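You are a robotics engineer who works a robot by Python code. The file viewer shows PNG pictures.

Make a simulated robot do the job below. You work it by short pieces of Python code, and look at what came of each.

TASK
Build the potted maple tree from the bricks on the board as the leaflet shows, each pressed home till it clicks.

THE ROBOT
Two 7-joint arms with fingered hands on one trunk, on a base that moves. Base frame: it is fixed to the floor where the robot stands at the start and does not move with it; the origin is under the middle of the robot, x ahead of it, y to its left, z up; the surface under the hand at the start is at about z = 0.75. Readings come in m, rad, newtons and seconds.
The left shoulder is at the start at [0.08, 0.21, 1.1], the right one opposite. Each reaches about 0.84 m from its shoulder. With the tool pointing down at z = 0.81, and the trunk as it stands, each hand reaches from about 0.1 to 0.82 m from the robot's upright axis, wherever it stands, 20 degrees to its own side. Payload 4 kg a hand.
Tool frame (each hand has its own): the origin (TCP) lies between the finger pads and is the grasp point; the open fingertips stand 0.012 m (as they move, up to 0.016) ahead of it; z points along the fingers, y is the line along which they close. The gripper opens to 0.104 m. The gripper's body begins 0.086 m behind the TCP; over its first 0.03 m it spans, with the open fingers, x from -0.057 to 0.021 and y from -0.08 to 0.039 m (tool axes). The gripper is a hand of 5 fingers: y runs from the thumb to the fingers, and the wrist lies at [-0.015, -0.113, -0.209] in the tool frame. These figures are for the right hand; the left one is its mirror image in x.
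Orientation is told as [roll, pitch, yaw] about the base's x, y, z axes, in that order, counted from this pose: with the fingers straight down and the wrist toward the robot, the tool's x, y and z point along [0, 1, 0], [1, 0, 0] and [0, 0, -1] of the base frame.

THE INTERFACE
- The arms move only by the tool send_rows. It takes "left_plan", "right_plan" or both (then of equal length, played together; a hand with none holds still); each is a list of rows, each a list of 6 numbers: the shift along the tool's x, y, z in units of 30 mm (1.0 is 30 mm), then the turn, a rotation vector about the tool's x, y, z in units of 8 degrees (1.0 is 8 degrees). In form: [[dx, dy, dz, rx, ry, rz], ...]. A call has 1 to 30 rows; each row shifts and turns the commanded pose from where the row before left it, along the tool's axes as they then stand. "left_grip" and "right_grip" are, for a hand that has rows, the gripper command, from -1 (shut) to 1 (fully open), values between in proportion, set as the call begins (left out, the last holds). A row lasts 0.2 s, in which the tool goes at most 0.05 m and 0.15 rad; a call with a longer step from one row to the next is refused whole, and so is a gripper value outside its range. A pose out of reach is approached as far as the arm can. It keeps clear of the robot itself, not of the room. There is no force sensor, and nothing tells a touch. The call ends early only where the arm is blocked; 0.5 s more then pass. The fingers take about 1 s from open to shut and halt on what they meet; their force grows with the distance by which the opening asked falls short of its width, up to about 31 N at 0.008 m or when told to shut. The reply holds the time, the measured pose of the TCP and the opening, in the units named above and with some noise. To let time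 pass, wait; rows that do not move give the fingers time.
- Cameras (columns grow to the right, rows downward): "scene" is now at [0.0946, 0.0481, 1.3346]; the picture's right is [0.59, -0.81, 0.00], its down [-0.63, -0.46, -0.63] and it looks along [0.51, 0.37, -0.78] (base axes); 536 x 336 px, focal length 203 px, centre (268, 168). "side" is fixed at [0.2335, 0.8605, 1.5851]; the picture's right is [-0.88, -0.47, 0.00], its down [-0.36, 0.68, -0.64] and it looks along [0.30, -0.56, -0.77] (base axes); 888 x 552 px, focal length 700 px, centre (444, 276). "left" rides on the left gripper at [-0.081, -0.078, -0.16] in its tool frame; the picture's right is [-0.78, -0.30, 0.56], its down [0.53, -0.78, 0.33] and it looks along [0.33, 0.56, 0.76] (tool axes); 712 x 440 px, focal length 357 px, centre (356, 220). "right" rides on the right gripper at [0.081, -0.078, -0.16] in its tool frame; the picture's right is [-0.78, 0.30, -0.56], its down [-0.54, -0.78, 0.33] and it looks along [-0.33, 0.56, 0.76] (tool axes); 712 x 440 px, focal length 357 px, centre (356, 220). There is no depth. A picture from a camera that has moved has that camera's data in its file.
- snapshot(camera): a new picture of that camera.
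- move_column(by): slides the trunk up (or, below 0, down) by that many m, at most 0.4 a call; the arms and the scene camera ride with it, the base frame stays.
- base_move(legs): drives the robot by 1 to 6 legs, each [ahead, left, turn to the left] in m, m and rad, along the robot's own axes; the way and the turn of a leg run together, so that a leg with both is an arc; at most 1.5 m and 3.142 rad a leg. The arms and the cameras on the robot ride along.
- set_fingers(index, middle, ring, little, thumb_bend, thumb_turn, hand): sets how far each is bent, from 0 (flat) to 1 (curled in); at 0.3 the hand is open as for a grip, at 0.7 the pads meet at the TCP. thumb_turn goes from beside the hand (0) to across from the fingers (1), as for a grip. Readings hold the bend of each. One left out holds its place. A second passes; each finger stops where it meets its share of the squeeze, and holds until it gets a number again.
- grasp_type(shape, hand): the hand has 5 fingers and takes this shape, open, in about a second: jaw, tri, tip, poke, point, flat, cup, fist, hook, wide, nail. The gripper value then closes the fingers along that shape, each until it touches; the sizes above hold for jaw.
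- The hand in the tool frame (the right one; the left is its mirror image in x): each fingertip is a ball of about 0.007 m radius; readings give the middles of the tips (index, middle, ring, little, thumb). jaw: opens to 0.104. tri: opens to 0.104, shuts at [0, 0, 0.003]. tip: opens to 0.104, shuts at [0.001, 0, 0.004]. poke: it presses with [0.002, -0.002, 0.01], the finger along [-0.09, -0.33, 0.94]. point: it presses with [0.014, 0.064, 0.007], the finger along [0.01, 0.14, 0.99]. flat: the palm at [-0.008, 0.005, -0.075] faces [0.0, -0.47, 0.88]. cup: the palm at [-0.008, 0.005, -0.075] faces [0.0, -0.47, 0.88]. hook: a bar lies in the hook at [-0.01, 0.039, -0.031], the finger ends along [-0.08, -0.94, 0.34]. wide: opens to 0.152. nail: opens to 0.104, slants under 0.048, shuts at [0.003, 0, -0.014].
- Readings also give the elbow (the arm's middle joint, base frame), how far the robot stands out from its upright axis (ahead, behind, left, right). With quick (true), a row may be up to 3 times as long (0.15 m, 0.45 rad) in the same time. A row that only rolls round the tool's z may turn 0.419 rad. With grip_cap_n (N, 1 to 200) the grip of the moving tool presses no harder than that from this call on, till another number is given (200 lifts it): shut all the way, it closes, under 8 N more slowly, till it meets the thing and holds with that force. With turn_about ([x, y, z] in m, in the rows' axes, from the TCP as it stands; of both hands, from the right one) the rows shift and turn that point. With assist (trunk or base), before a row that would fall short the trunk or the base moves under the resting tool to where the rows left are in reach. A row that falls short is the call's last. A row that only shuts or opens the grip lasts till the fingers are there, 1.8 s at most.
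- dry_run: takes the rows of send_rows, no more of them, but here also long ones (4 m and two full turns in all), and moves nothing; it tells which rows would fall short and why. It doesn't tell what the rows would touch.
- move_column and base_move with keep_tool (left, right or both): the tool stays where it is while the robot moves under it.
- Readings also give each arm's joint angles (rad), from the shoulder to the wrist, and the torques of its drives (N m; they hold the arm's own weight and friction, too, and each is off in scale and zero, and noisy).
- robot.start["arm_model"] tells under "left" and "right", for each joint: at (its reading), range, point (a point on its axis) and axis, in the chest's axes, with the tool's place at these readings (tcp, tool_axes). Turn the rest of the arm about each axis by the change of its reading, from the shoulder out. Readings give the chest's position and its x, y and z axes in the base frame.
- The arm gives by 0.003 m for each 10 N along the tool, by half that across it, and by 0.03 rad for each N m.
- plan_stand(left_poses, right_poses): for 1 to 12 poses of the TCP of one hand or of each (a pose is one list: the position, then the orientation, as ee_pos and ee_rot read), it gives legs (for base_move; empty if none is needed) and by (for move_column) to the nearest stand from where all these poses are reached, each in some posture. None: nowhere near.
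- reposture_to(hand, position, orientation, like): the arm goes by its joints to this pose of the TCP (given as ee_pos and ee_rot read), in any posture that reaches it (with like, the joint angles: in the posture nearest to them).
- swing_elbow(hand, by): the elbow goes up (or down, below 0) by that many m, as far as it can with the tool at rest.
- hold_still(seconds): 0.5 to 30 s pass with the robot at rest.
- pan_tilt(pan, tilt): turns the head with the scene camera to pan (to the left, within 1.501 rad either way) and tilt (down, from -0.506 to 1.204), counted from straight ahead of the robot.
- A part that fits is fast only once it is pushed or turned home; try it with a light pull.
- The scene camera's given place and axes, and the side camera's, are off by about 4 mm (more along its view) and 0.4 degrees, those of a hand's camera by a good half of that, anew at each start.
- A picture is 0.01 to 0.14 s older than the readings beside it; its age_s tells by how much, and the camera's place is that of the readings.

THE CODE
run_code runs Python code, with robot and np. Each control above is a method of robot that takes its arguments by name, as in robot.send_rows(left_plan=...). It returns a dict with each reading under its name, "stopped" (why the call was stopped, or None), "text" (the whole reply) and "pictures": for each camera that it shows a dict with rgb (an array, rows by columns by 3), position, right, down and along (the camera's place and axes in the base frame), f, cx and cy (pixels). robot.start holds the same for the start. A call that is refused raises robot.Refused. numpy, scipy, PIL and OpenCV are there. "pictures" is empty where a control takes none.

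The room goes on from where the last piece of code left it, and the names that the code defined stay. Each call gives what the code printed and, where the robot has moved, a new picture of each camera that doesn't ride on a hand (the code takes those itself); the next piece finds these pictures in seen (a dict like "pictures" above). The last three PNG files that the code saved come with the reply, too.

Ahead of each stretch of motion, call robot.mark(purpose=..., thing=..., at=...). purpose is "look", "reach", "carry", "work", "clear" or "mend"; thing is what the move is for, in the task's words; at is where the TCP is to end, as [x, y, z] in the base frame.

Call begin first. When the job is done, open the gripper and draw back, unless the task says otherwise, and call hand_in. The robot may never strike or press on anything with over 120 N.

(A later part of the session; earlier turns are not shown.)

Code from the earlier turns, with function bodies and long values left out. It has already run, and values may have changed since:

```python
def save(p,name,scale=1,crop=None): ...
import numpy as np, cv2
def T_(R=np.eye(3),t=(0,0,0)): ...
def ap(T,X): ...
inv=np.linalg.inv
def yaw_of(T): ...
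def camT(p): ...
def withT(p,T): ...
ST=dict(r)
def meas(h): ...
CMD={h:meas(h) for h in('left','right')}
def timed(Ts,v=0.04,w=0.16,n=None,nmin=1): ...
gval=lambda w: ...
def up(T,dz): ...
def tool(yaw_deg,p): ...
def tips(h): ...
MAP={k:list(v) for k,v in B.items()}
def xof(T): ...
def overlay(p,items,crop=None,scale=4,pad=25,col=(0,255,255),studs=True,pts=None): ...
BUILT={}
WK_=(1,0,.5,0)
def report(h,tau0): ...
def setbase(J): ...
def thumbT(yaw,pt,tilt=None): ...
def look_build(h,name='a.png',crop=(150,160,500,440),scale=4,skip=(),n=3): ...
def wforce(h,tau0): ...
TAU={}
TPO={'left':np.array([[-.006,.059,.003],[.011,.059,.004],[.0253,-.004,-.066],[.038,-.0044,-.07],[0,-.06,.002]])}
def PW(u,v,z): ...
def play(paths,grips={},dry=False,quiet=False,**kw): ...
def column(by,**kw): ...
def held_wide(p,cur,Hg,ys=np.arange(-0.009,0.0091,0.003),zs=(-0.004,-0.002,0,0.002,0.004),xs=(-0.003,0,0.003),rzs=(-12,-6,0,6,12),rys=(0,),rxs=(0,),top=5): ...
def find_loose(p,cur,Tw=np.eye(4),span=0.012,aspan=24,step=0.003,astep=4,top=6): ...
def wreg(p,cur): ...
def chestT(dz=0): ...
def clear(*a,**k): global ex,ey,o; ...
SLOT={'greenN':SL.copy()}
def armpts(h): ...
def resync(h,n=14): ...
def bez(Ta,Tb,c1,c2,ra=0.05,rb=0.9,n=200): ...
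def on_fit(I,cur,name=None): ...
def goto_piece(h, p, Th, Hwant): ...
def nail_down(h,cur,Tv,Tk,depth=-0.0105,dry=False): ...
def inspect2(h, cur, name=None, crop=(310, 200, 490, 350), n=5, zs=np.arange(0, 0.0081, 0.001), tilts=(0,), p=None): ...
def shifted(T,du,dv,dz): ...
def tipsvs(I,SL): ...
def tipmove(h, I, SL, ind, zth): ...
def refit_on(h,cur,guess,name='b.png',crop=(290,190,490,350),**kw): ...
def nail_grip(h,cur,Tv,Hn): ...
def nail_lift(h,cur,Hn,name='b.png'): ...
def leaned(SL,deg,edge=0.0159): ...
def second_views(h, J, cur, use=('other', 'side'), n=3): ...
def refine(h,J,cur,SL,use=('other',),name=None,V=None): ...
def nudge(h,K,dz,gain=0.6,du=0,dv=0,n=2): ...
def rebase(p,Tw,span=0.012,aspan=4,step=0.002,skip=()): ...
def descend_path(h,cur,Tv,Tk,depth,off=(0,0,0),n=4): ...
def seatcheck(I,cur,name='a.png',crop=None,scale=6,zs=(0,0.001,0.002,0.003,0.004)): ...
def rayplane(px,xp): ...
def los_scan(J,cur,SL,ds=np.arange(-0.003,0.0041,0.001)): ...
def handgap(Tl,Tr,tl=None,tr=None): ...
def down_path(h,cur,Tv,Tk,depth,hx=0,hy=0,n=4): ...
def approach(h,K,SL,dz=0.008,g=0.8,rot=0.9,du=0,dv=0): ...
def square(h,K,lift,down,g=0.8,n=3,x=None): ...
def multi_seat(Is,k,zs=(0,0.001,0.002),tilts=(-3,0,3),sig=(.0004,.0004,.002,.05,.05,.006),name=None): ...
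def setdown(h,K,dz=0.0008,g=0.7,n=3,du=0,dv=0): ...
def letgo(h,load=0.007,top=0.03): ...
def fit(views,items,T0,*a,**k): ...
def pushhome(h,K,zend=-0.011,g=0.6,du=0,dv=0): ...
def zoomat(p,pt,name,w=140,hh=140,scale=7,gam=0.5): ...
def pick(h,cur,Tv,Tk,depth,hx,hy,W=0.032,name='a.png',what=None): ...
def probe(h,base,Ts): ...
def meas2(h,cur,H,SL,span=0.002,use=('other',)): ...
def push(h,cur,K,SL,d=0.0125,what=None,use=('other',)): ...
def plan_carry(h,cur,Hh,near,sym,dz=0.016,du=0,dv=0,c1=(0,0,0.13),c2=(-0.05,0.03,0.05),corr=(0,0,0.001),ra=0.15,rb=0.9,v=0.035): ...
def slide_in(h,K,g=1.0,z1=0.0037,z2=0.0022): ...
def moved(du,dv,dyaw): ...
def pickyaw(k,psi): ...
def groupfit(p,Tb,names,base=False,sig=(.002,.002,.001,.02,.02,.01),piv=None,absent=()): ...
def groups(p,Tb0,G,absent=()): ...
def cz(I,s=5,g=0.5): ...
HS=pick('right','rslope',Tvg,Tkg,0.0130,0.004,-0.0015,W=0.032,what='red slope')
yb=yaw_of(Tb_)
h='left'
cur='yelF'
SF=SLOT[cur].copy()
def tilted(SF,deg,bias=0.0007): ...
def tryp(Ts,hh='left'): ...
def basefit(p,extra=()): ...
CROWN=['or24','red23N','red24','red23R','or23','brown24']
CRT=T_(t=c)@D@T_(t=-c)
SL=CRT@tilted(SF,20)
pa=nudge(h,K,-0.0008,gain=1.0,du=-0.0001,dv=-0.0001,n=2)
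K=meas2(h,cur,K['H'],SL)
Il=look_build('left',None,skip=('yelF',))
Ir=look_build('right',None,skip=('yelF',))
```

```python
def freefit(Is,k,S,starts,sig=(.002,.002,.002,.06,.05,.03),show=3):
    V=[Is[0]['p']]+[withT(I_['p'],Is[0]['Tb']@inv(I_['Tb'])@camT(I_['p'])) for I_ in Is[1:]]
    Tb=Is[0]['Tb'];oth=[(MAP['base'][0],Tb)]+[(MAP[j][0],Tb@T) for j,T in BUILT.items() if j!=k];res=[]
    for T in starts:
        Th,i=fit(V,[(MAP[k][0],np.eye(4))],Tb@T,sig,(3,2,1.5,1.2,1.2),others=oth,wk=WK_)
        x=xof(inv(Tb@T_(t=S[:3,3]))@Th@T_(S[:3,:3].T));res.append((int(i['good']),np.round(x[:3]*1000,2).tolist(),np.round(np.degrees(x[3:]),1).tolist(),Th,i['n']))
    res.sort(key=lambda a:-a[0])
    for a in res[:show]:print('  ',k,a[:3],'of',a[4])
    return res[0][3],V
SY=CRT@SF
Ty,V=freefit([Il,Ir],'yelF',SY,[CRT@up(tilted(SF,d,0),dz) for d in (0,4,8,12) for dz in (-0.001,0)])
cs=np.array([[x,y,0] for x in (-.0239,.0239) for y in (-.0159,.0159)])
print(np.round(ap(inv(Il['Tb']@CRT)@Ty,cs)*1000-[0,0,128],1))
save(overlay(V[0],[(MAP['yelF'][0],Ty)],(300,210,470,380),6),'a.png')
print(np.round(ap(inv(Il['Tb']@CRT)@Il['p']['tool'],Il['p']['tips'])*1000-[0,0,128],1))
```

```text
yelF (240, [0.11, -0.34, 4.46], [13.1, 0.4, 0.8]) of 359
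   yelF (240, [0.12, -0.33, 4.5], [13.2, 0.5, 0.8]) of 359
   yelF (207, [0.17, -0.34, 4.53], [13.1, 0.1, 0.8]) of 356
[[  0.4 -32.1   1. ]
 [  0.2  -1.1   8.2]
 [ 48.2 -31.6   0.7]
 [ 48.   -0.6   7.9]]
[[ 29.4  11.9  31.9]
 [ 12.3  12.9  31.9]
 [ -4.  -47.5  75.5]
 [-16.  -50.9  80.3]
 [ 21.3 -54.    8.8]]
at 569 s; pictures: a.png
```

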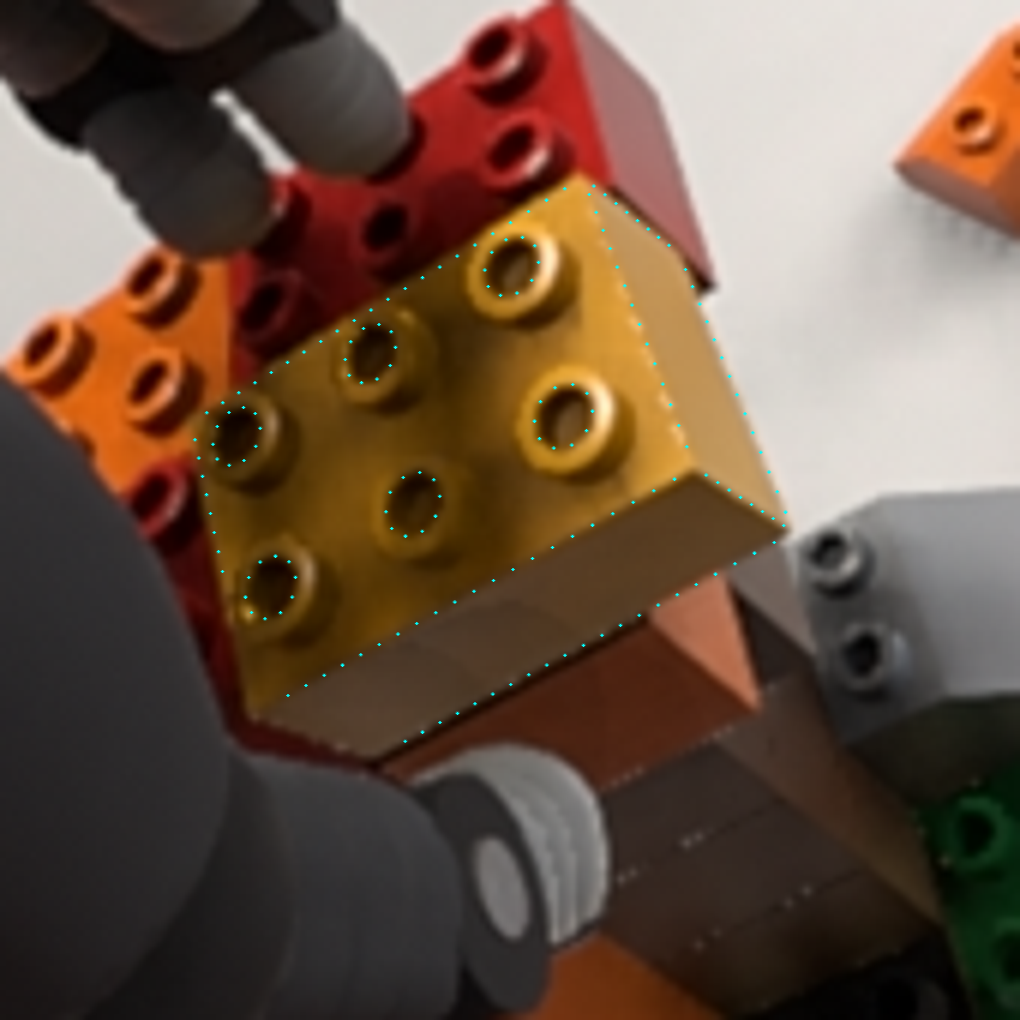

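```python
setbase(Il);Rb=MAP['base'][1][:3,:3]
Ty_b=inv(Il['Tb'])@Ty     # tilted brick in the plate frame
sgn=np.sign(SF[0,0])
nest=ap(Ty_b,[-0.008*sgn,0,0.0236]);print('nest',np.round(nest*1000,1),'seat nest',np.round(ap(SY,[-0.008*sgn,0,0.0236])*1000,1))
G=thumbT(yb+90,ap(MAP['base'][1],nest+[0,0.001,0.016]));G[:3,3]-=(Il['Tv'][:3,3]-CMD[h][:3,3])*np.array([.5,.5,0])
pa=timed(bez(CMD[h],G,CMD[h][:3,3]+[0,0,0.04],G[:3,3]+Rb@np.array([0,-0.025,0.012]),0.1,0.9),v=0.02,w=0.12)
LOOSEON=['yelF']
print(len(pa),clear(h,pa,tp=TPO[h] if isinstance(TPO,dict) else TPO),clear(h,pa[:3],tp=tips(h)),handgap(pa,[CMD['right']]*len(pa)))
play({h:pa+[up(G,-0.035)]},dry=True)
```

```text
nest [ 14.1 -21.6 156. ] seat nest [ 13.7 -15.8 152.1]
7 [(12.7, 'yelF', 6.0), (16.0, 'red23N', 0.0), (18.2, 'or23', 0.0), (19.3, 'red23R', 6.0)] [(6.5, 'red23N', 0.0), (11.1, 'yelF', 0.0), (11.7, 'or23', 0.0), (15.8, 'red23R', 0.0)] (64, 6, [-85.0, -85.0, -168.0, 32.0], [85.0, -85.0, -168.0, 32.0])
8 rows every row is in reach
left fingertips at the last pose, as now bent (base frame): [[0.509, 0.235, 0.926], [0.505, 0.252, 0.926], [0.445, 0.248, 0.972], [0.438, 0.258, 0.978], [0.443, 0.221, 0.906]]
at 569 s; pictures: scene, side
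```

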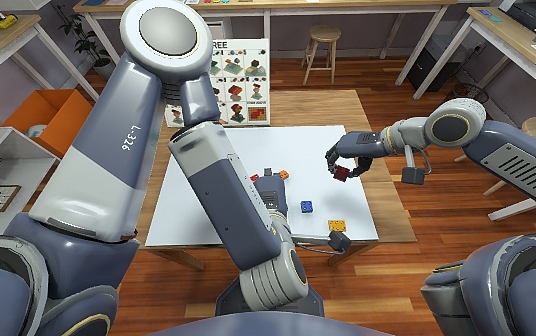

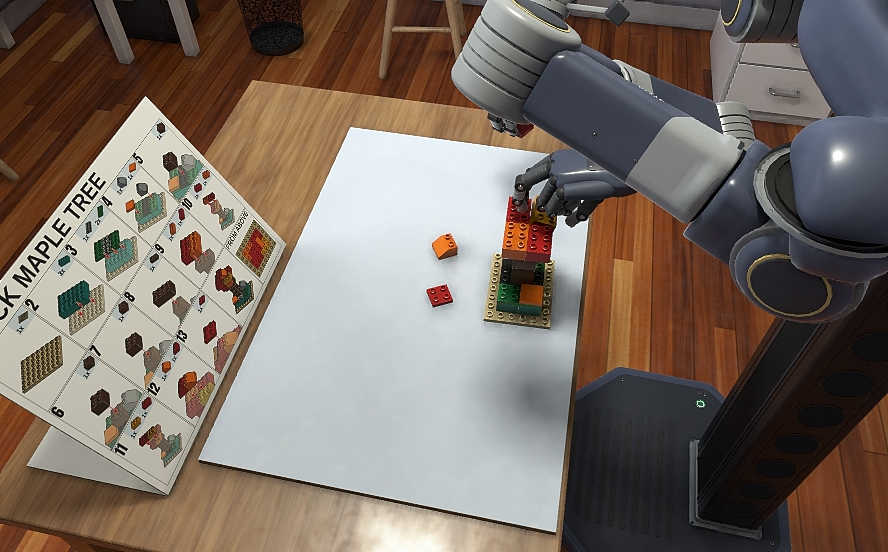

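```python
robot.mark(purpose='reach',thing='yellow 2x3 brick',at=pa[-1][:3,3].tolist())
play({h:pa},{h:1.0});TAU[h]=ST[h+'_joint torques']
Il=look_build('left',None,skip=('yelF',));Ir=look_build('right',None,skip=('yelF',))
Ty,V=freefit([Il,Ir],'yelF',SY,[Ty_b,CRT@tilted(SF,6,0),CRT@up(SF,0.0035)])
Ty_b=inv(Il['Tb'])@Ty;nest=ap(Ty_b,[-0.008*sgn,0,0.0236])
th=ap(inv(Il['Tb'])@Il['p']['tool'],Il['p']['tips'][4]);print('thumb-nest',np.round((th-nest)*1000,1))
zoomat(Il['p'],(Il['Tb']@SF)[:3,3]+[0,0,0.02],'a.png',170,150,6)
zoomat(Ir['p'],(Ir['Tb']@SF)[:3,3]+[0,0,0.0],'b.png',170,150,6)
```

```text
left 7 rows t 571.3 pos [0.4747 0.2312 0.9538] meas-cmd mm [-0.2  0.1 -0.1] mrad [ 6. -0.  2.] w 0.0978 elbow [0.4138, 0.4367, 1.2552]
  world [-1.6 -1.  -1.7 -0.6  2.8  2. ] 203 build [-0.3  0.   0.4 -0.3 -3.5  1.3] 414 678
  world [ 0.2  0.8 -0.5  1.8 -0.1  0.3] 539 build [ 0.2  0.1  0.5 -0.3 -2.9  0.9] 1153 1621
   yelF (189, [0.25, -0.25, 4.7], [13.1, 0.4, 0.6]) of 298
   yelF (115, [-0.38, -0.94, 2.54], [-2.8, 0.8, 0.7]) of 318
   yelF (112, [0.47, -1.09, 5.29], [6.3, -0.2, 1.6]) of 299
thumb-nest [ 0.6 -0.2 16. ]
at 578 s; pictures: scene, side, a.png, b.png
```

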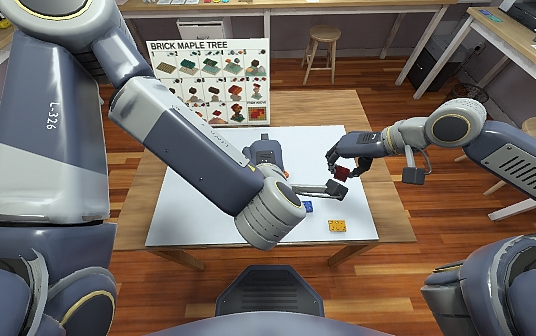

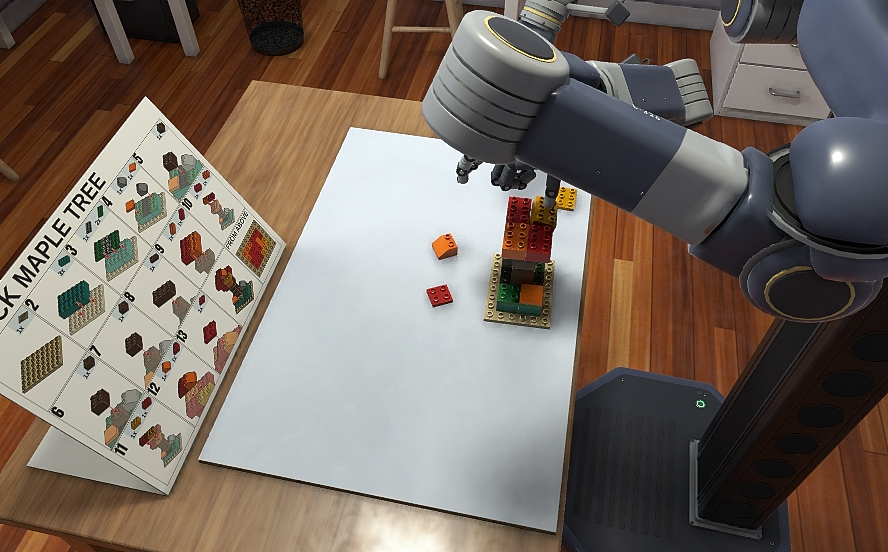

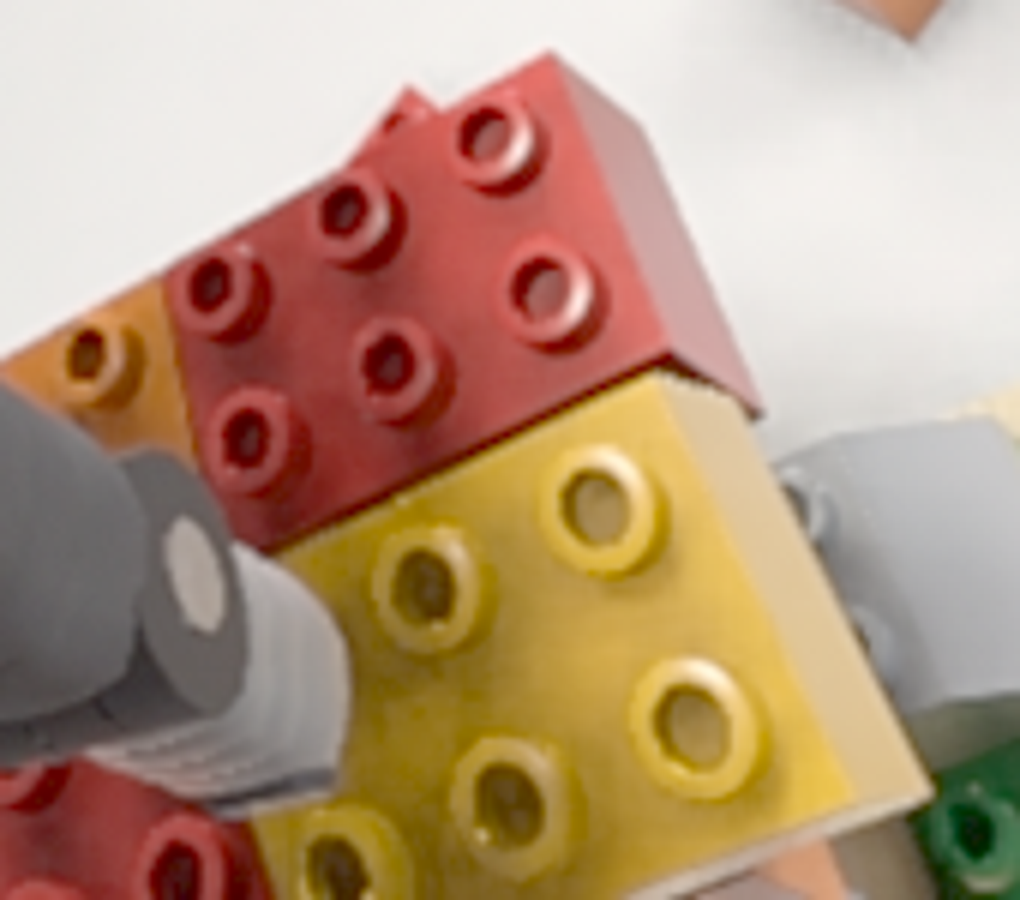

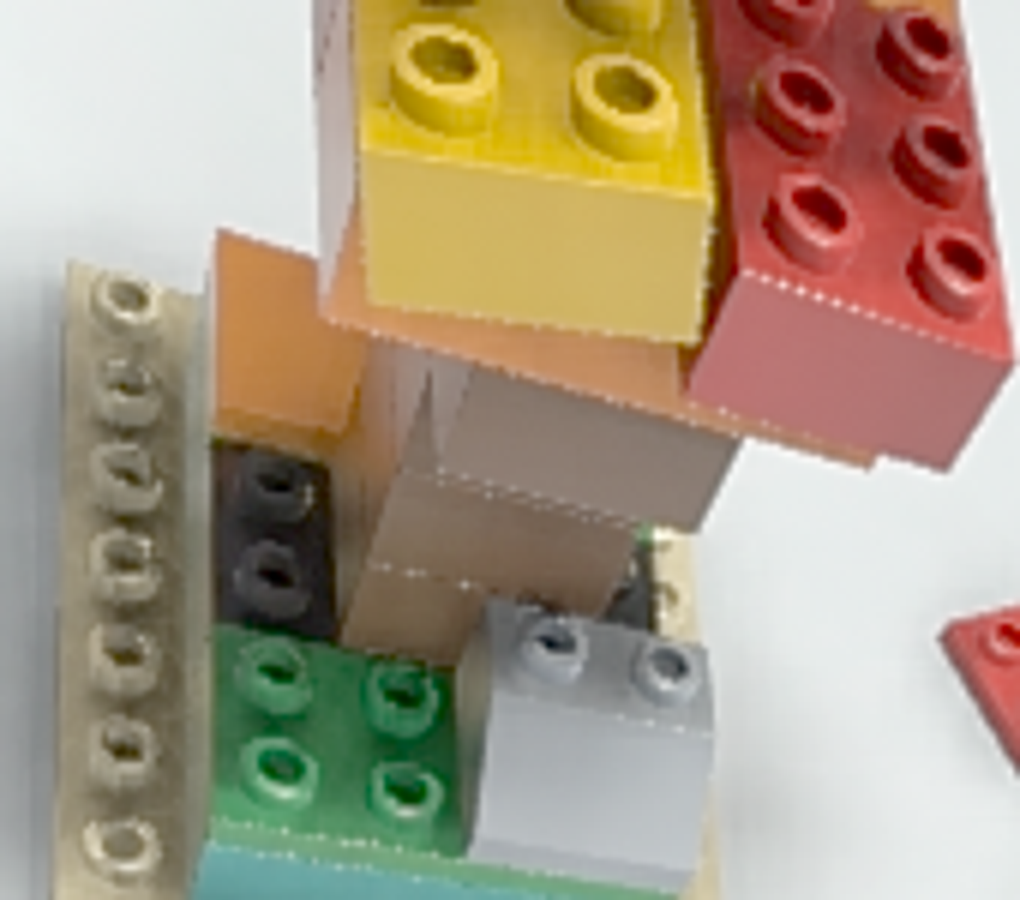

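```python
C0=CMD[h].copy()
def rel(C,du,dv,dz):
    T=C.copy();T[:3,3]+=Rb@np.array([du,dv,dz])*1e-3;return T
pa=[rel(C0,*d) for d in ((-1.2,1.0,-9),(-1.2,1.2,-15),(-1.2,3,-18),(-1.2,5,-20.5),(-1.2,6,-22))]
robot.mark(purpose='work',thing='yellow 2x3 brick',at=pa[-1][:3,3].tolist())
play({h:pa});print('F',np.round(wforce(h,TAU[h]),1))
Il=look_build('left',None,skip=('yelF',));Ir=look_build('right',None,skip=('yelF',))
Ty,V=freefit([Il,Ir],'yelF',SY,[Ty_b]+[CRT@up(tilted(SF,d,0),dz) for d,dz in ((9,-0.003),(6,-0.0035),(3,-0.003),(0,-0.001),(0,-0.0044))])
Ty_b=inv(Il['Tb'])@Ty;nest=ap(Ty_b,[-0.008*sgn,0,0.0236])
print(np.round(ap(inv(CRT)@Ty_b,cs)*1000-[0,0,128],1))
th=ap(inv(Il['Tb'])@Il['p']['tool'],Il['p']['tips'][4]);print('thumb-nest',np.round((th-nest)*1000,1))
zoomat(Il['p'],(Il['Tb']@SF)[:3,3]+[0,0,0.02],'a.png',170,150,6)
zoomat(Ir['p'],(Ir['Tb']@SF)[:3,3]+[0,0,0.0],'b.png',170,150,6)
```

```text
left 5 rows t 579.6 pos [0.4799 0.2338 0.9348] meas-cmd mm [-0.3 -0.4  2.9] mrad [3. 6. 0.] w 0.0978 elbow [0.4199, 0.4347, 1.2419]
F [1.1 0.6 4.8]
  world [-0.6 -1.3 -1.  -0.8  2.1  0.3] 235 build [-0.4  0.6 -0.5  0.7 11.9  0.6] 318 705
  world [-0.9 -0.4 -0.9 -0.6  0.3  0.4] 526 build [-0.6  0.3 -0.6 -0.8  9.2  3.4] 1037 1617
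   yelF (204, [0.26, 0.07, 1.65], [2.9, -1.3, 0.4]) of 324
   yelF (202, [0.28, 0.09, 1.82], [3.2, -1.1, 0.3]) of 324
   yelF (201, [0.27, 0.07, 1.75], [3.0, -1.1, 0.4]) of 324
[[  0.5 -31.9   0.3]
 [  0.3  -0.2   1.9]
 [ 48.3 -31.7   1.4]
 [ 48.1   0.1   3. ]]
thumb-nest [0.4 0.5 1.3]
at 586 s; pictures: scene, side, a.png, b.png
```

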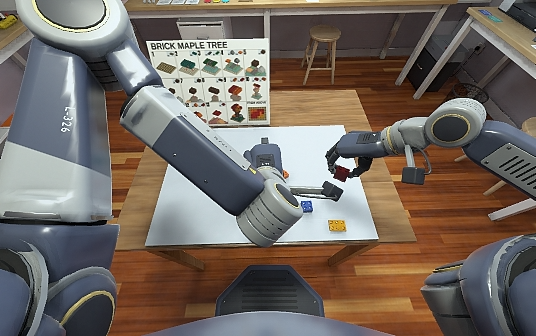

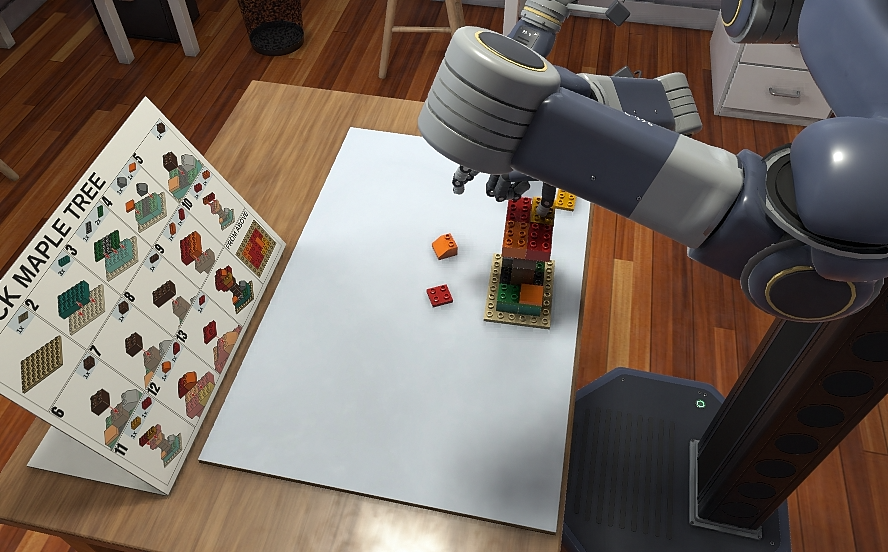

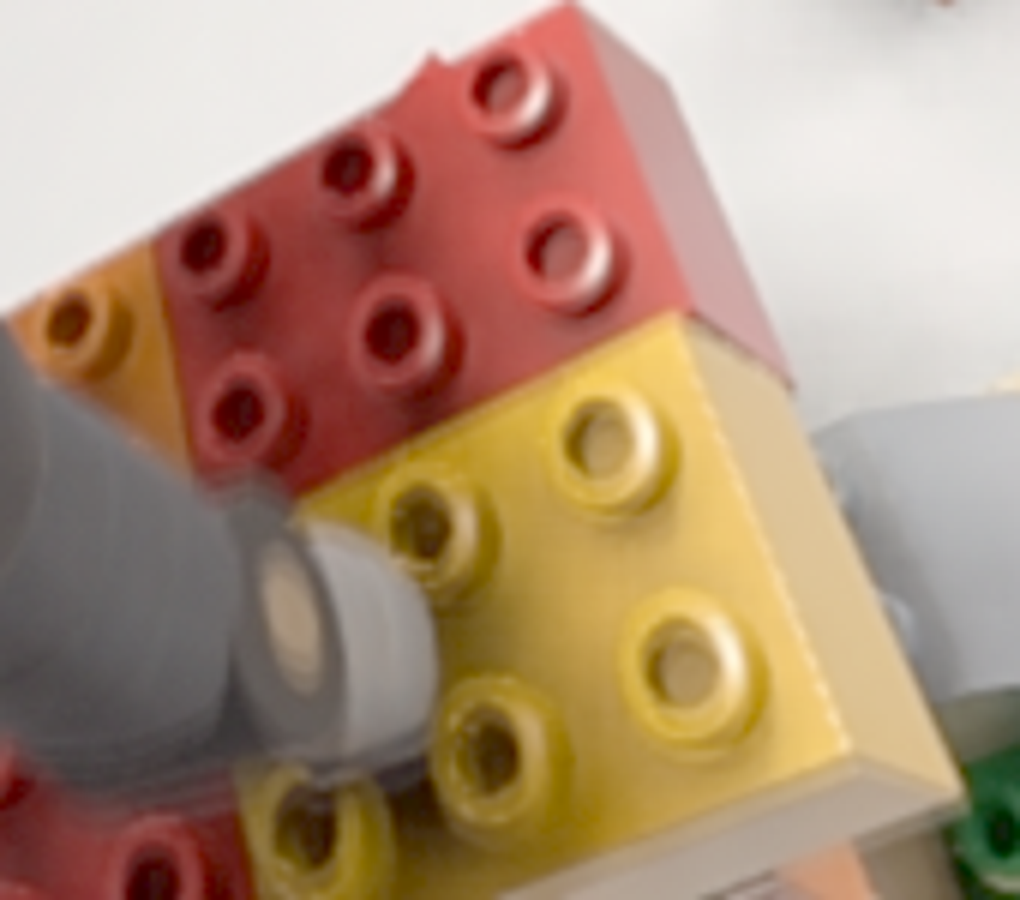

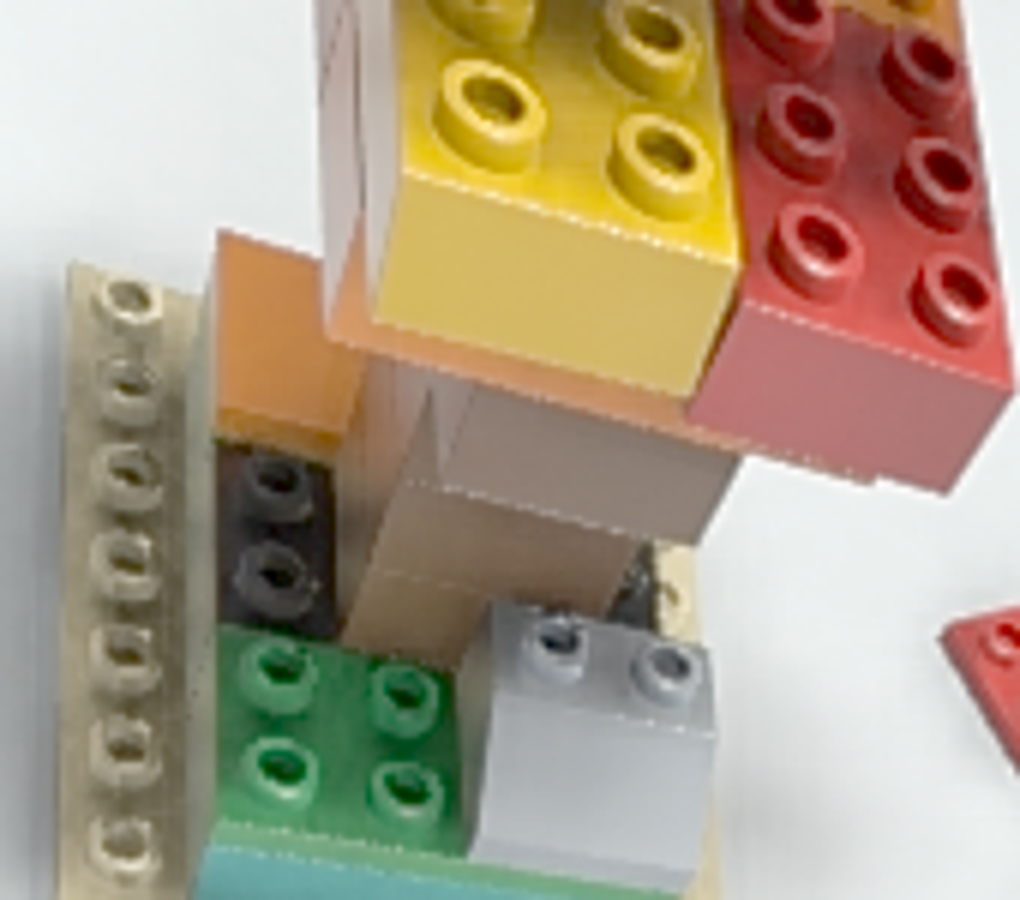

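```python
for k in CROWN: BUILT[k]=SLOT[k].copy()
BUILT['yelF']=SF.copy();SY=SF
C0=CMD[h].copy()
pa=[rel(C0,*d) for d in ((0,0.8,-3.5),(0,1.5,-6.5),(0,2.0,-9),(0,2.3,-11.5))]
robot.mark(purpose='work',thing='yellow 2x3 brick',at=pa[-1][:3,3].tolist())
play({h:pa});print('F',np.round(wforce(h,TAU[h]),1))
Il=look_build('left',None,skip=('yelF',));Ir=look_build('right',None,skip=('yelF',))
Ty,V=freefit([Il,Ir],'yelF',SY,[up(tilted(SF,d,0),dz) for d,dz in ((3,-0.003),(0,-0.003),(0,-0.0044))])
Ty_b=inv(Il['Tb'])@Ty;nest=ap(Ty_b,[-0.008*sgn,0,0.0236])
print(np.round(ap(Ty_b,cs)*1000-[0,0,128],1))
th=ap(inv(Il['Tb'])@Il['p']['tool'],Il['p']['tips'][4]);print('thumb-nest',np.round((th-nest)*1000,1))
zoomat(Il['p'],(Il['Tb']@SF)[:3,3]+[0,0,0.02],'a.png',170,150,6)
zoomat(Ir['p'],(Ir['Tb']@SF)[:3,3]+[0,0,0.0],'b.png',170,150,6)
```

```text
left 4 rows t 587.7 pos [0.4799 0.2316 0.9315] meas-cmd mm [-2.4 -3.4 11.1] mrad [-16.  28.   3.] w 0.0953 elbow [0.4169, 0.4415, 1.2409]
F [ 3.  -1.  20.2]
  world [-0.3 -0.3 -1.2 -0.4  2.3  1.7] 258 build [-0.3  0.2 -0.1  2.3  3.1  3.4] 367 673
  world [-0.8 -0.3 -0.9 -0.9  0.7  0.2] 544 build [-0.3  0.3 -0.1  3.6  2.4  1.4] 1076 1617
   yelF (216, [0.2, 0.41, -0.34], [0.6, -0.1, -0.2]) of 337
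   yelF (215, [0.19, 0.39, -0.43], [0.5, -0.2, -0.1]) of 338
   yelF (213, [0.2, 0.31, -0.39], [0.3, -0.2, -0.1]) of 337
[[  0.2 -31.4  -0.6]
 [  0.3   0.4  -0.2]
 [ 48.  -31.6  -0.5]
 [ 48.1   0.2  -0.1]]
thumb-nest [-0.7  2.6  0.1]
at 594 s; pictures: scene, side, a.png, b.png
```

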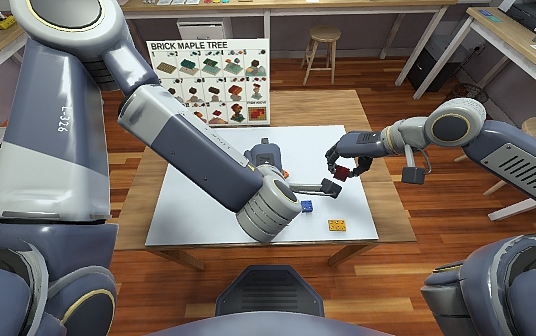

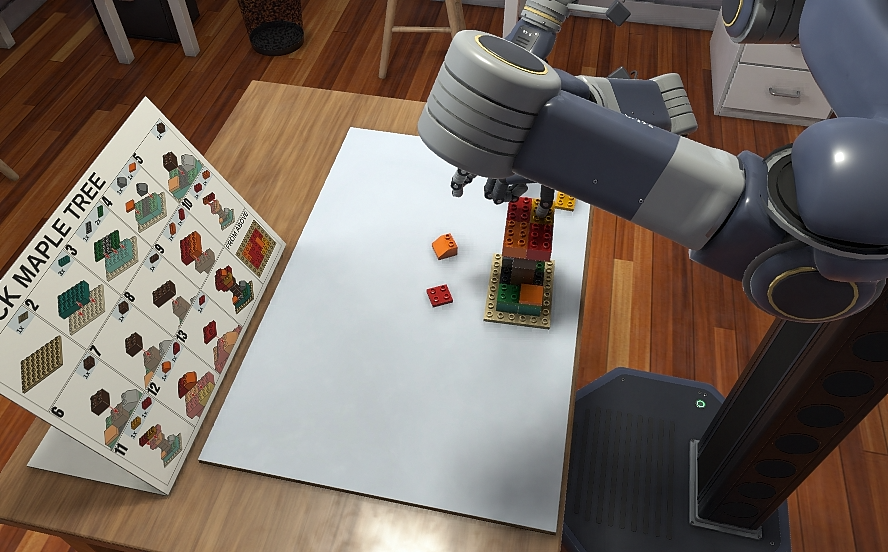

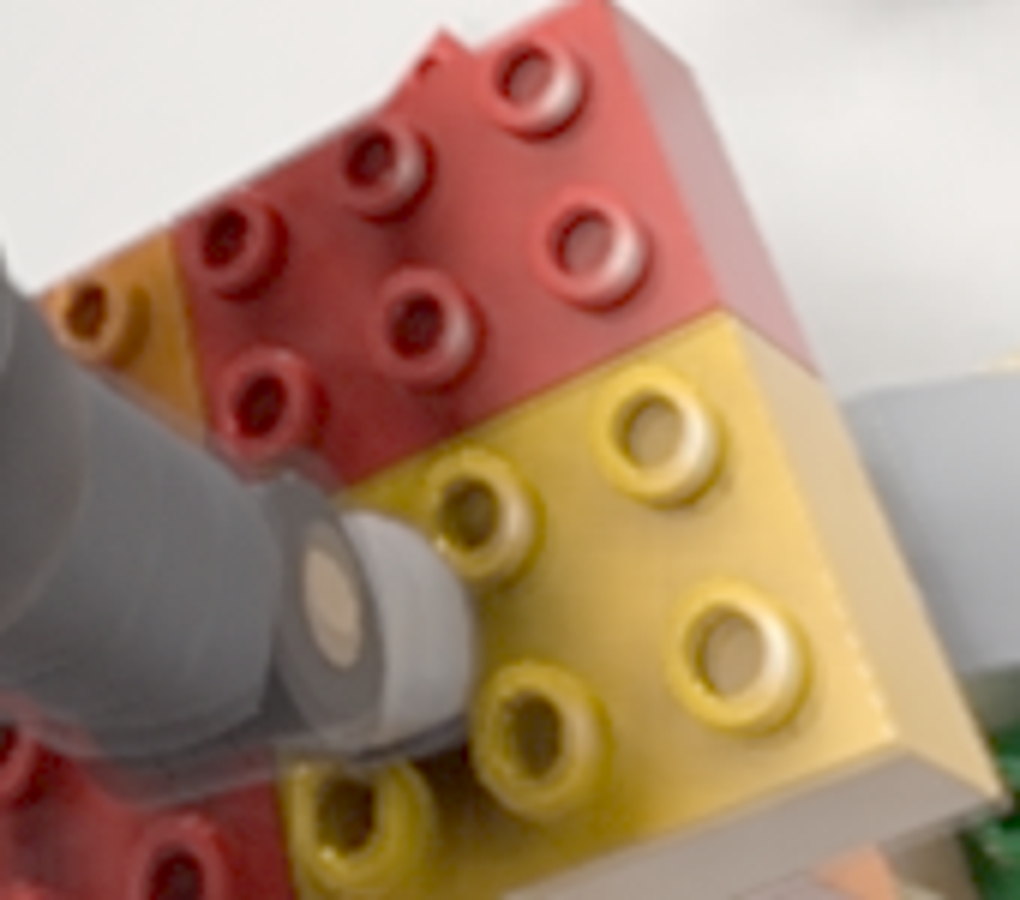

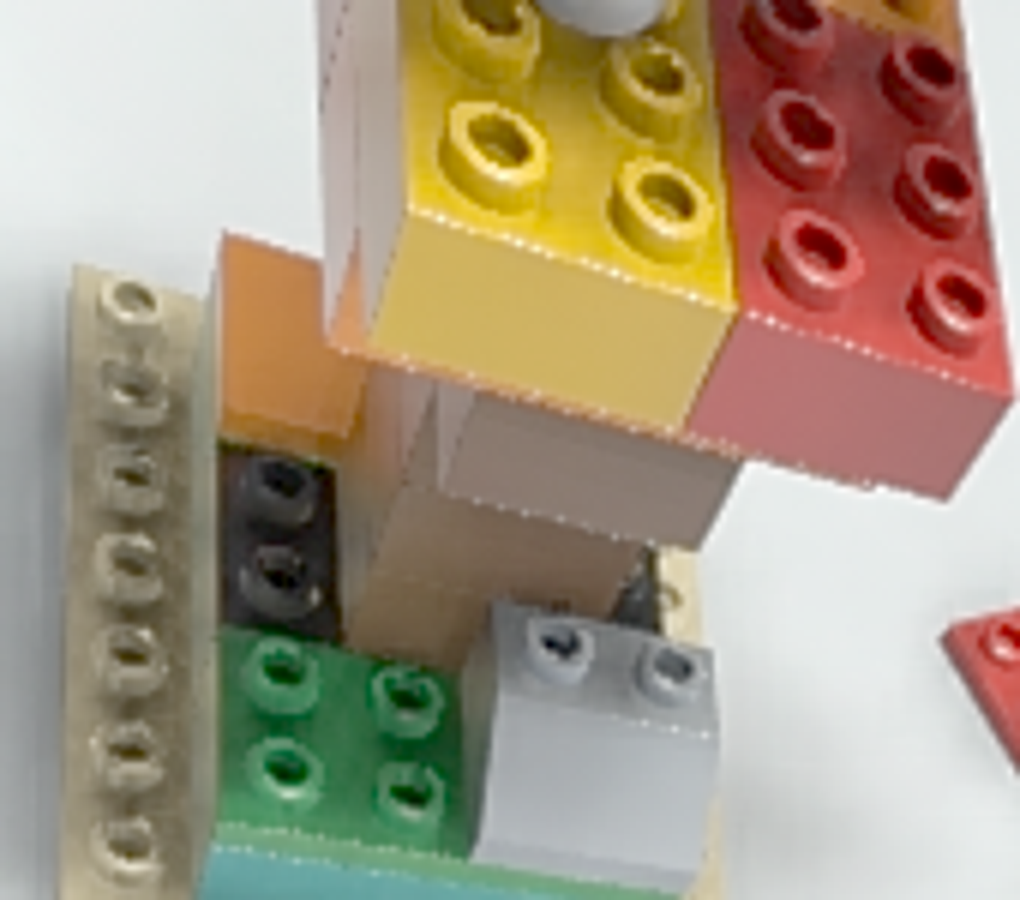

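```python
LOOSEON=[];setbase(Ir);Rb=MAP['base'][1][:3,:3];yb=yaw_of(MAP['base'][1])
C0=CMD['left'].copy()
lg=[rel(C0,0,-1.2,7),rel(C0,0,-2,14),rel(C0,0,-2,26),rel(C0,0,-2,42)]
WL=tool(yb+90-58,PW(-0.19,0.02,0.195))
h='right';cur='rslope'
par,SL=plan_carry(h,cur,HS,yb+90,360,dz=0.018,c1=(-0.03,0,0.07),c2=(0.05,0.0,0.035),corr=(0.0015,0,-0.0005),ra=0.15,rb=0.9,v=0.03)
pal=timed(bez(lg[-1],WL,lg[-1][:3,3]+Rb@np.array([-0.05,0.01,0.03]),WL[:3,3]+Rb@np.array([0.03,0.03,0.02]),0.0,0.8),n=12)
par2=[CMD['right']]*2+par;pal2=pal+[pal[-1]]*(len(par2)-len(pal))
print(len(par2),handgap(pal2,par2),clear('left',lg+pal,tp=tips('left')))
play({'left':lg+pal2,'right':[CMD['right']]*4+par2},dry=True)
```

```text
14 yaw 19.1 [(12.9, 'or23', 13.0), (13.3, 'red23N', 13.0), (13.5, 'red23R', 13.0), (14.2, 'yelF', 13.0)] (-53, 13, [15.0, -113.0, -209.0, 55.0], [-15.0, -80.0, -165.0, 45.0])
15 rows right hand would fall short: row 12, 13, 14, 15 (row 12: the arm would meet the other arm; short by 0.016 m and 0.052 rad; the last pose is in reach with the trunk moved by -0.15 m; with assist the robot looks for a place from which the rows are in reach)
right fingertips at the last pose, as now bent (base frame): [[0.45, 0.258, 0.904], [0.456, 0.242, 0.904], [0.439, 0.22, 0.973], [0.442, 0.208, 0.978], [0.415, 0.238, 0.904]]
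16 (58, 15, [-85.0, -85.0, -168.0, 32.0], [85.0, -85.0, -168.0, 32.0]) [(-12.1, 'yelF', 0.0), (5.0, 'red23N', 0.0), (6.1, 'red23R', 0.0), (7.1, 'or24', 0.0)]
20 rows every row is in reach
left fingertips at the last pose, as now bent (base frame): [[0.434, 0.378, 0.956], [0.445, 0.39, 0.955], [0.404, 0.444, 1.014], [0.409, 0.454, 1.02], [0.35, 0.455, 0.958]]
right fingertips at the last pose, as now bent (base frame): [[0.45, 0.258, 0.934], [0.456, 0.243, 0.934], [0.439, 0.22, 1.003], [0.442, 0.208, 1.008], [0.415, 0.239, 0.934]]
at 597 s; pictures: scene, side
```

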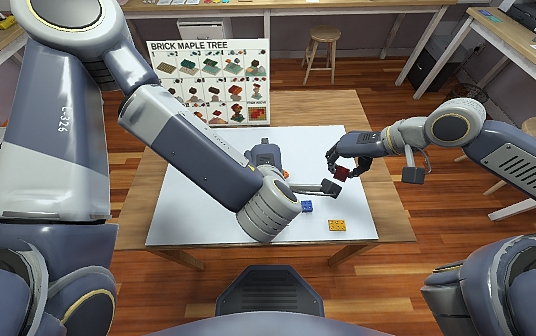

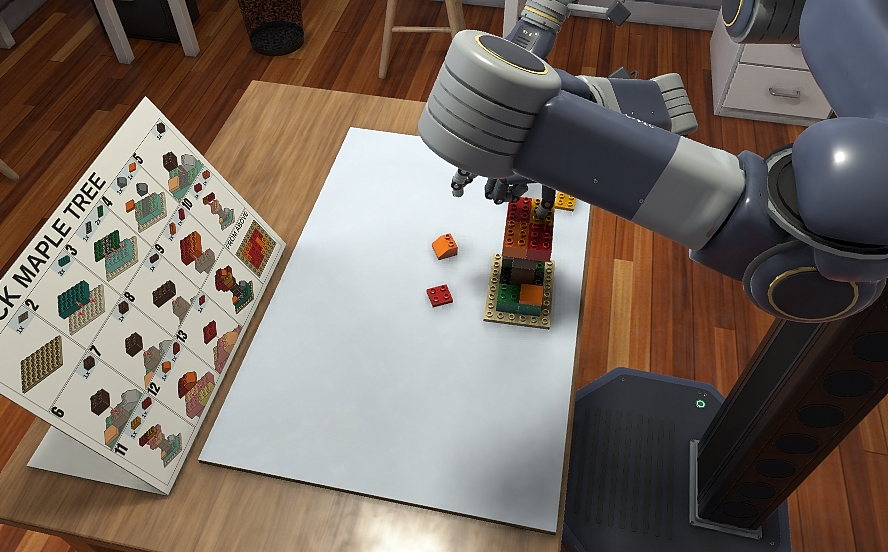

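```python
robot.mark(purpose='clear',thing='yellow 2x3 brick',at=lg[-1][:3,3].tolist())
play({'left':lg})
robot.mark(purpose='carry',thing='red slope',at=par[-1][:3,3].tolist())
play({'left':pal2,'right':par2})
K=meas2(h,cur,HS,SL,span=0.004)
zoomat(K['p'],(K['Tb']@SL)[:3,3]+[0,0,0.015],'a.png',200,170,5)
zoomat(K['V'][0],(K['Tb']@SL)[:3,3]+[0,0,-0.02],'b.png',200,170,5)
```

```text
left 4 rows t 599.0 pos [0.4794 0.2349 0.9621] meas-cmd mm [-1.   0.6 -0.3] mrad [5. 0. 0.] w 0.1032 elbow [0.407, 0.4462, 1.2621]
left 16 rows t 603.2 pos [0.3934 0.42   0.9587] meas-cmd mm [-0.6  0.2  1. ] mrad [1. 2. 4.] w 0.1035 elbow [0.0562, 0.6516, 1.119]
right 16 rows t 603.2 pos [0.4327 0.2458 0.9366] meas-cmd mm [-0.8  1.7 -1.6] mrad [-3.  0.  0.] w 0.0238 elbow [0.5447, -0.0035, 1.2117]
  world [-0.01 -0.35 -0.4   0.48  0.06 -1.67] 170 217 0.2 sd [0.69 0.74 0.63 3.31 3.61 2.16]
  build [ 0.06  0.31 -0.17  0.14 -0.05  1.29] 931 1454 0.32 sd [0.09 0.08 0.27 0.72 0.81 1.12]
  held [-0.13 -0.87 -1.19 14.94  2.53  0.61] 91 132 0.25 sd [ 0.41  0.47  0.86 19.2  21.26 13.18]
  in tool [ 5.4 -2.5  9. ] [0.86 0.14 0.03]
held vs seat (u,v,z mm; deg): [-2.18 -2.31 18.71] [-0.88 -0.29  0.13]
   other [ 0.4 -0.3 -0.5  1.3 -0.6  0.8] 1094 build [-0.   0.   0.   0.  -0.  -0.1] 847 1367
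   [(-3, 112), (-2, 133), (-1, 160), (0, 167), (1, 168), (2, 170), (3, 169), (4, 169)]
  multi 170 271 sd [ 0.22  0.22  0.34 14.21 17.07 11.22] in tool [ 4.8 -1.8 10.1]
held vs seat (u,v,z mm; deg): [-1.62 -1.65 17.58] [-0.46 -0.46  0.28]
  =>  [-1.81 -1.87 17.96] [-0.6  -0.4   0.23] meas-cmd [-0.8  1.7 -1.6]
at 603 s; pictures: scene, side, a.png, b.png
```

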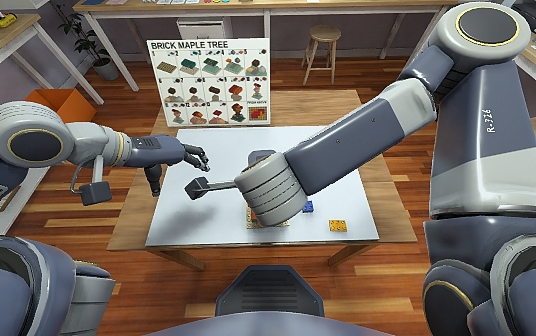

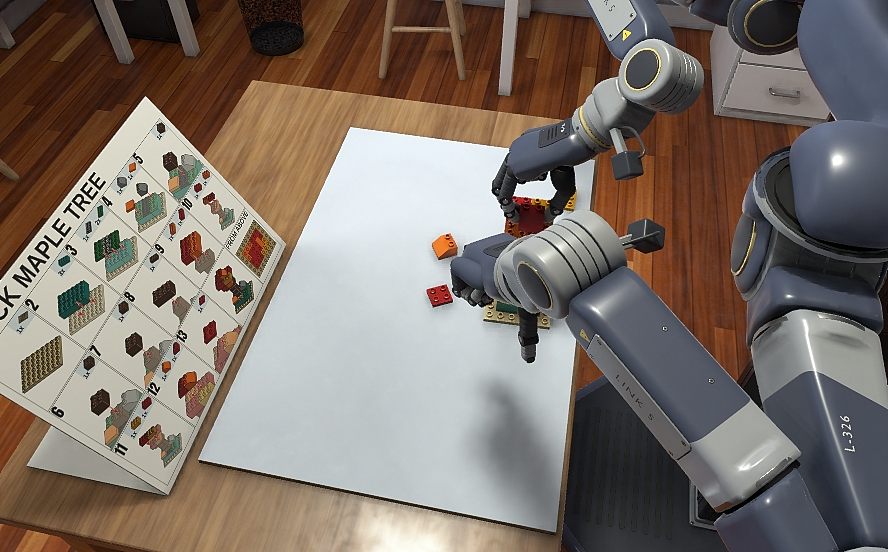

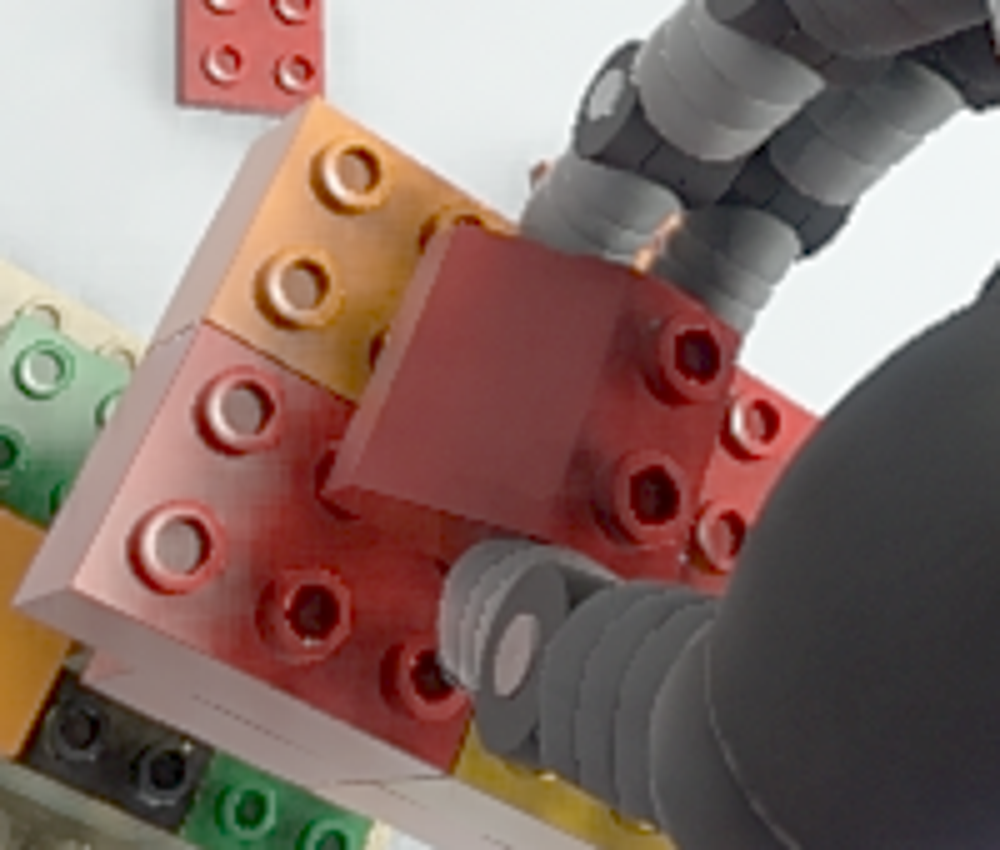

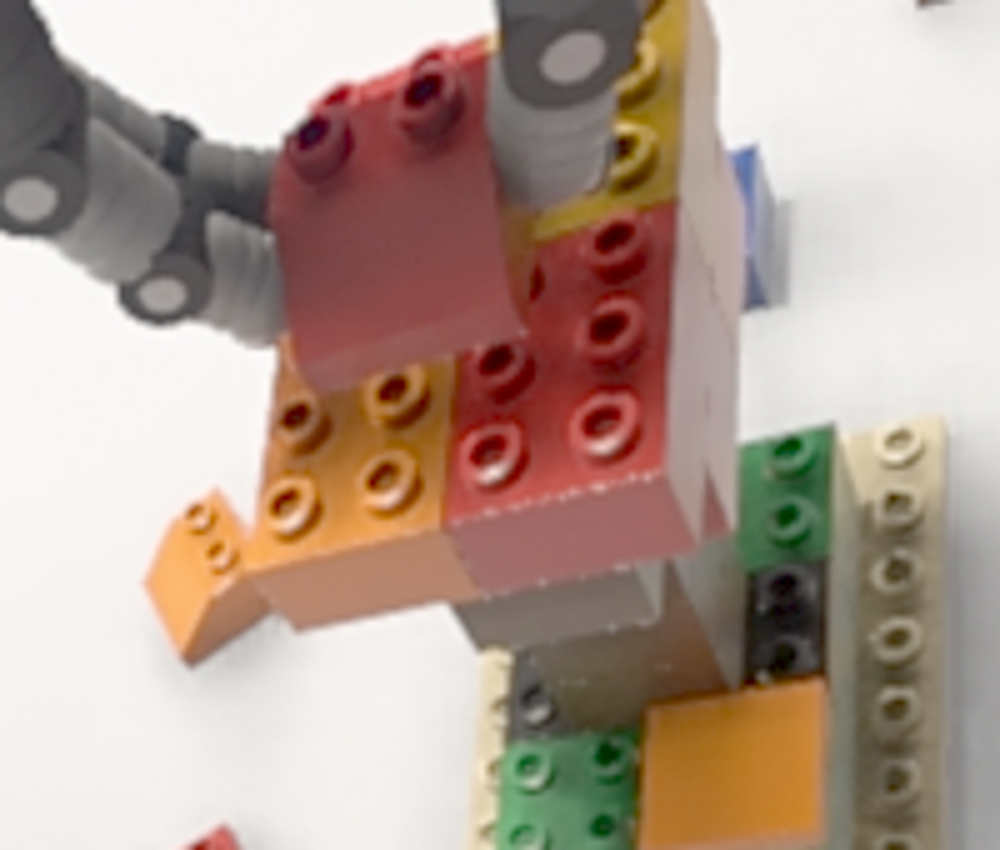

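```python
pa=approach(h,K,SL,dz=0.0068,g=0.75,rot=0.7)
robot.mark(purpose='carry',thing='red slope',at=pa[-1][:3,3].tolist())
play({h:pa}); TAU[h]=ST[h+'_joint torques']
K=meas2(h,cur,K['H'],SL)
```

```text
right 3 rows t 604.3 pos [0.4355 0.2434 0.927 ] meas-cmd mm [ 0.6  0.1 -0.4] mrad [-2.  5. -2.] w 0.0238 elbow [0.5434, -0.0106, 1.2062]
  world [-0.76  0.79  0.49  0.89  0.31 -1.02] 164 215 0.22 sd [0.65 0.72 0.64 3.33 3.6  2.2 ]
  build [ 0.14  0.4  -0.29  1.05  0.17  0.3 ] 928 1444 0.33 sd [0.08 0.07 0.25 0.7  0.77 1.07]
  held [ 0.09  0.11  0.28 -1.67 -8.66  4.04] 80 132 0.24 sd [ 0.5   0.53  0.96 20.21 22.27 13.7 ]
  in tool [ 5.  -1.9  9.8] [-0.1  -0.5   0.23]
held vs seat (u,v,z mm; deg): [ 2.44 -0.29  8.49] [-0.4   0.54  0.04]
   other [ 0.4 -0.1 -0.2  0.4  0.   1.1] 1085 build [-0.   0.1  0.1  0.   0.   0.4] 837 1336
   [(-3, 110), (-2, 120), (-1, 163), (0, 165), (1, 169), (2, 168), (3, 155), (4, 150)]
  multi 169 272 sd [ 0.3   0.25  0.4  15.36 17.09 11.41] in tool [ 4.6 -1.4 10.6]
held vs seat (u,v,z mm; deg): [2.86 0.25 7.69] [0.1  0.27 0.23]
  =>  [2.72 0.07 7.96] [-0.07  0.36  0.16] meas-cmd [ 0.6  0.1 -0.4]
at 604 s; pictures: scene, side
```

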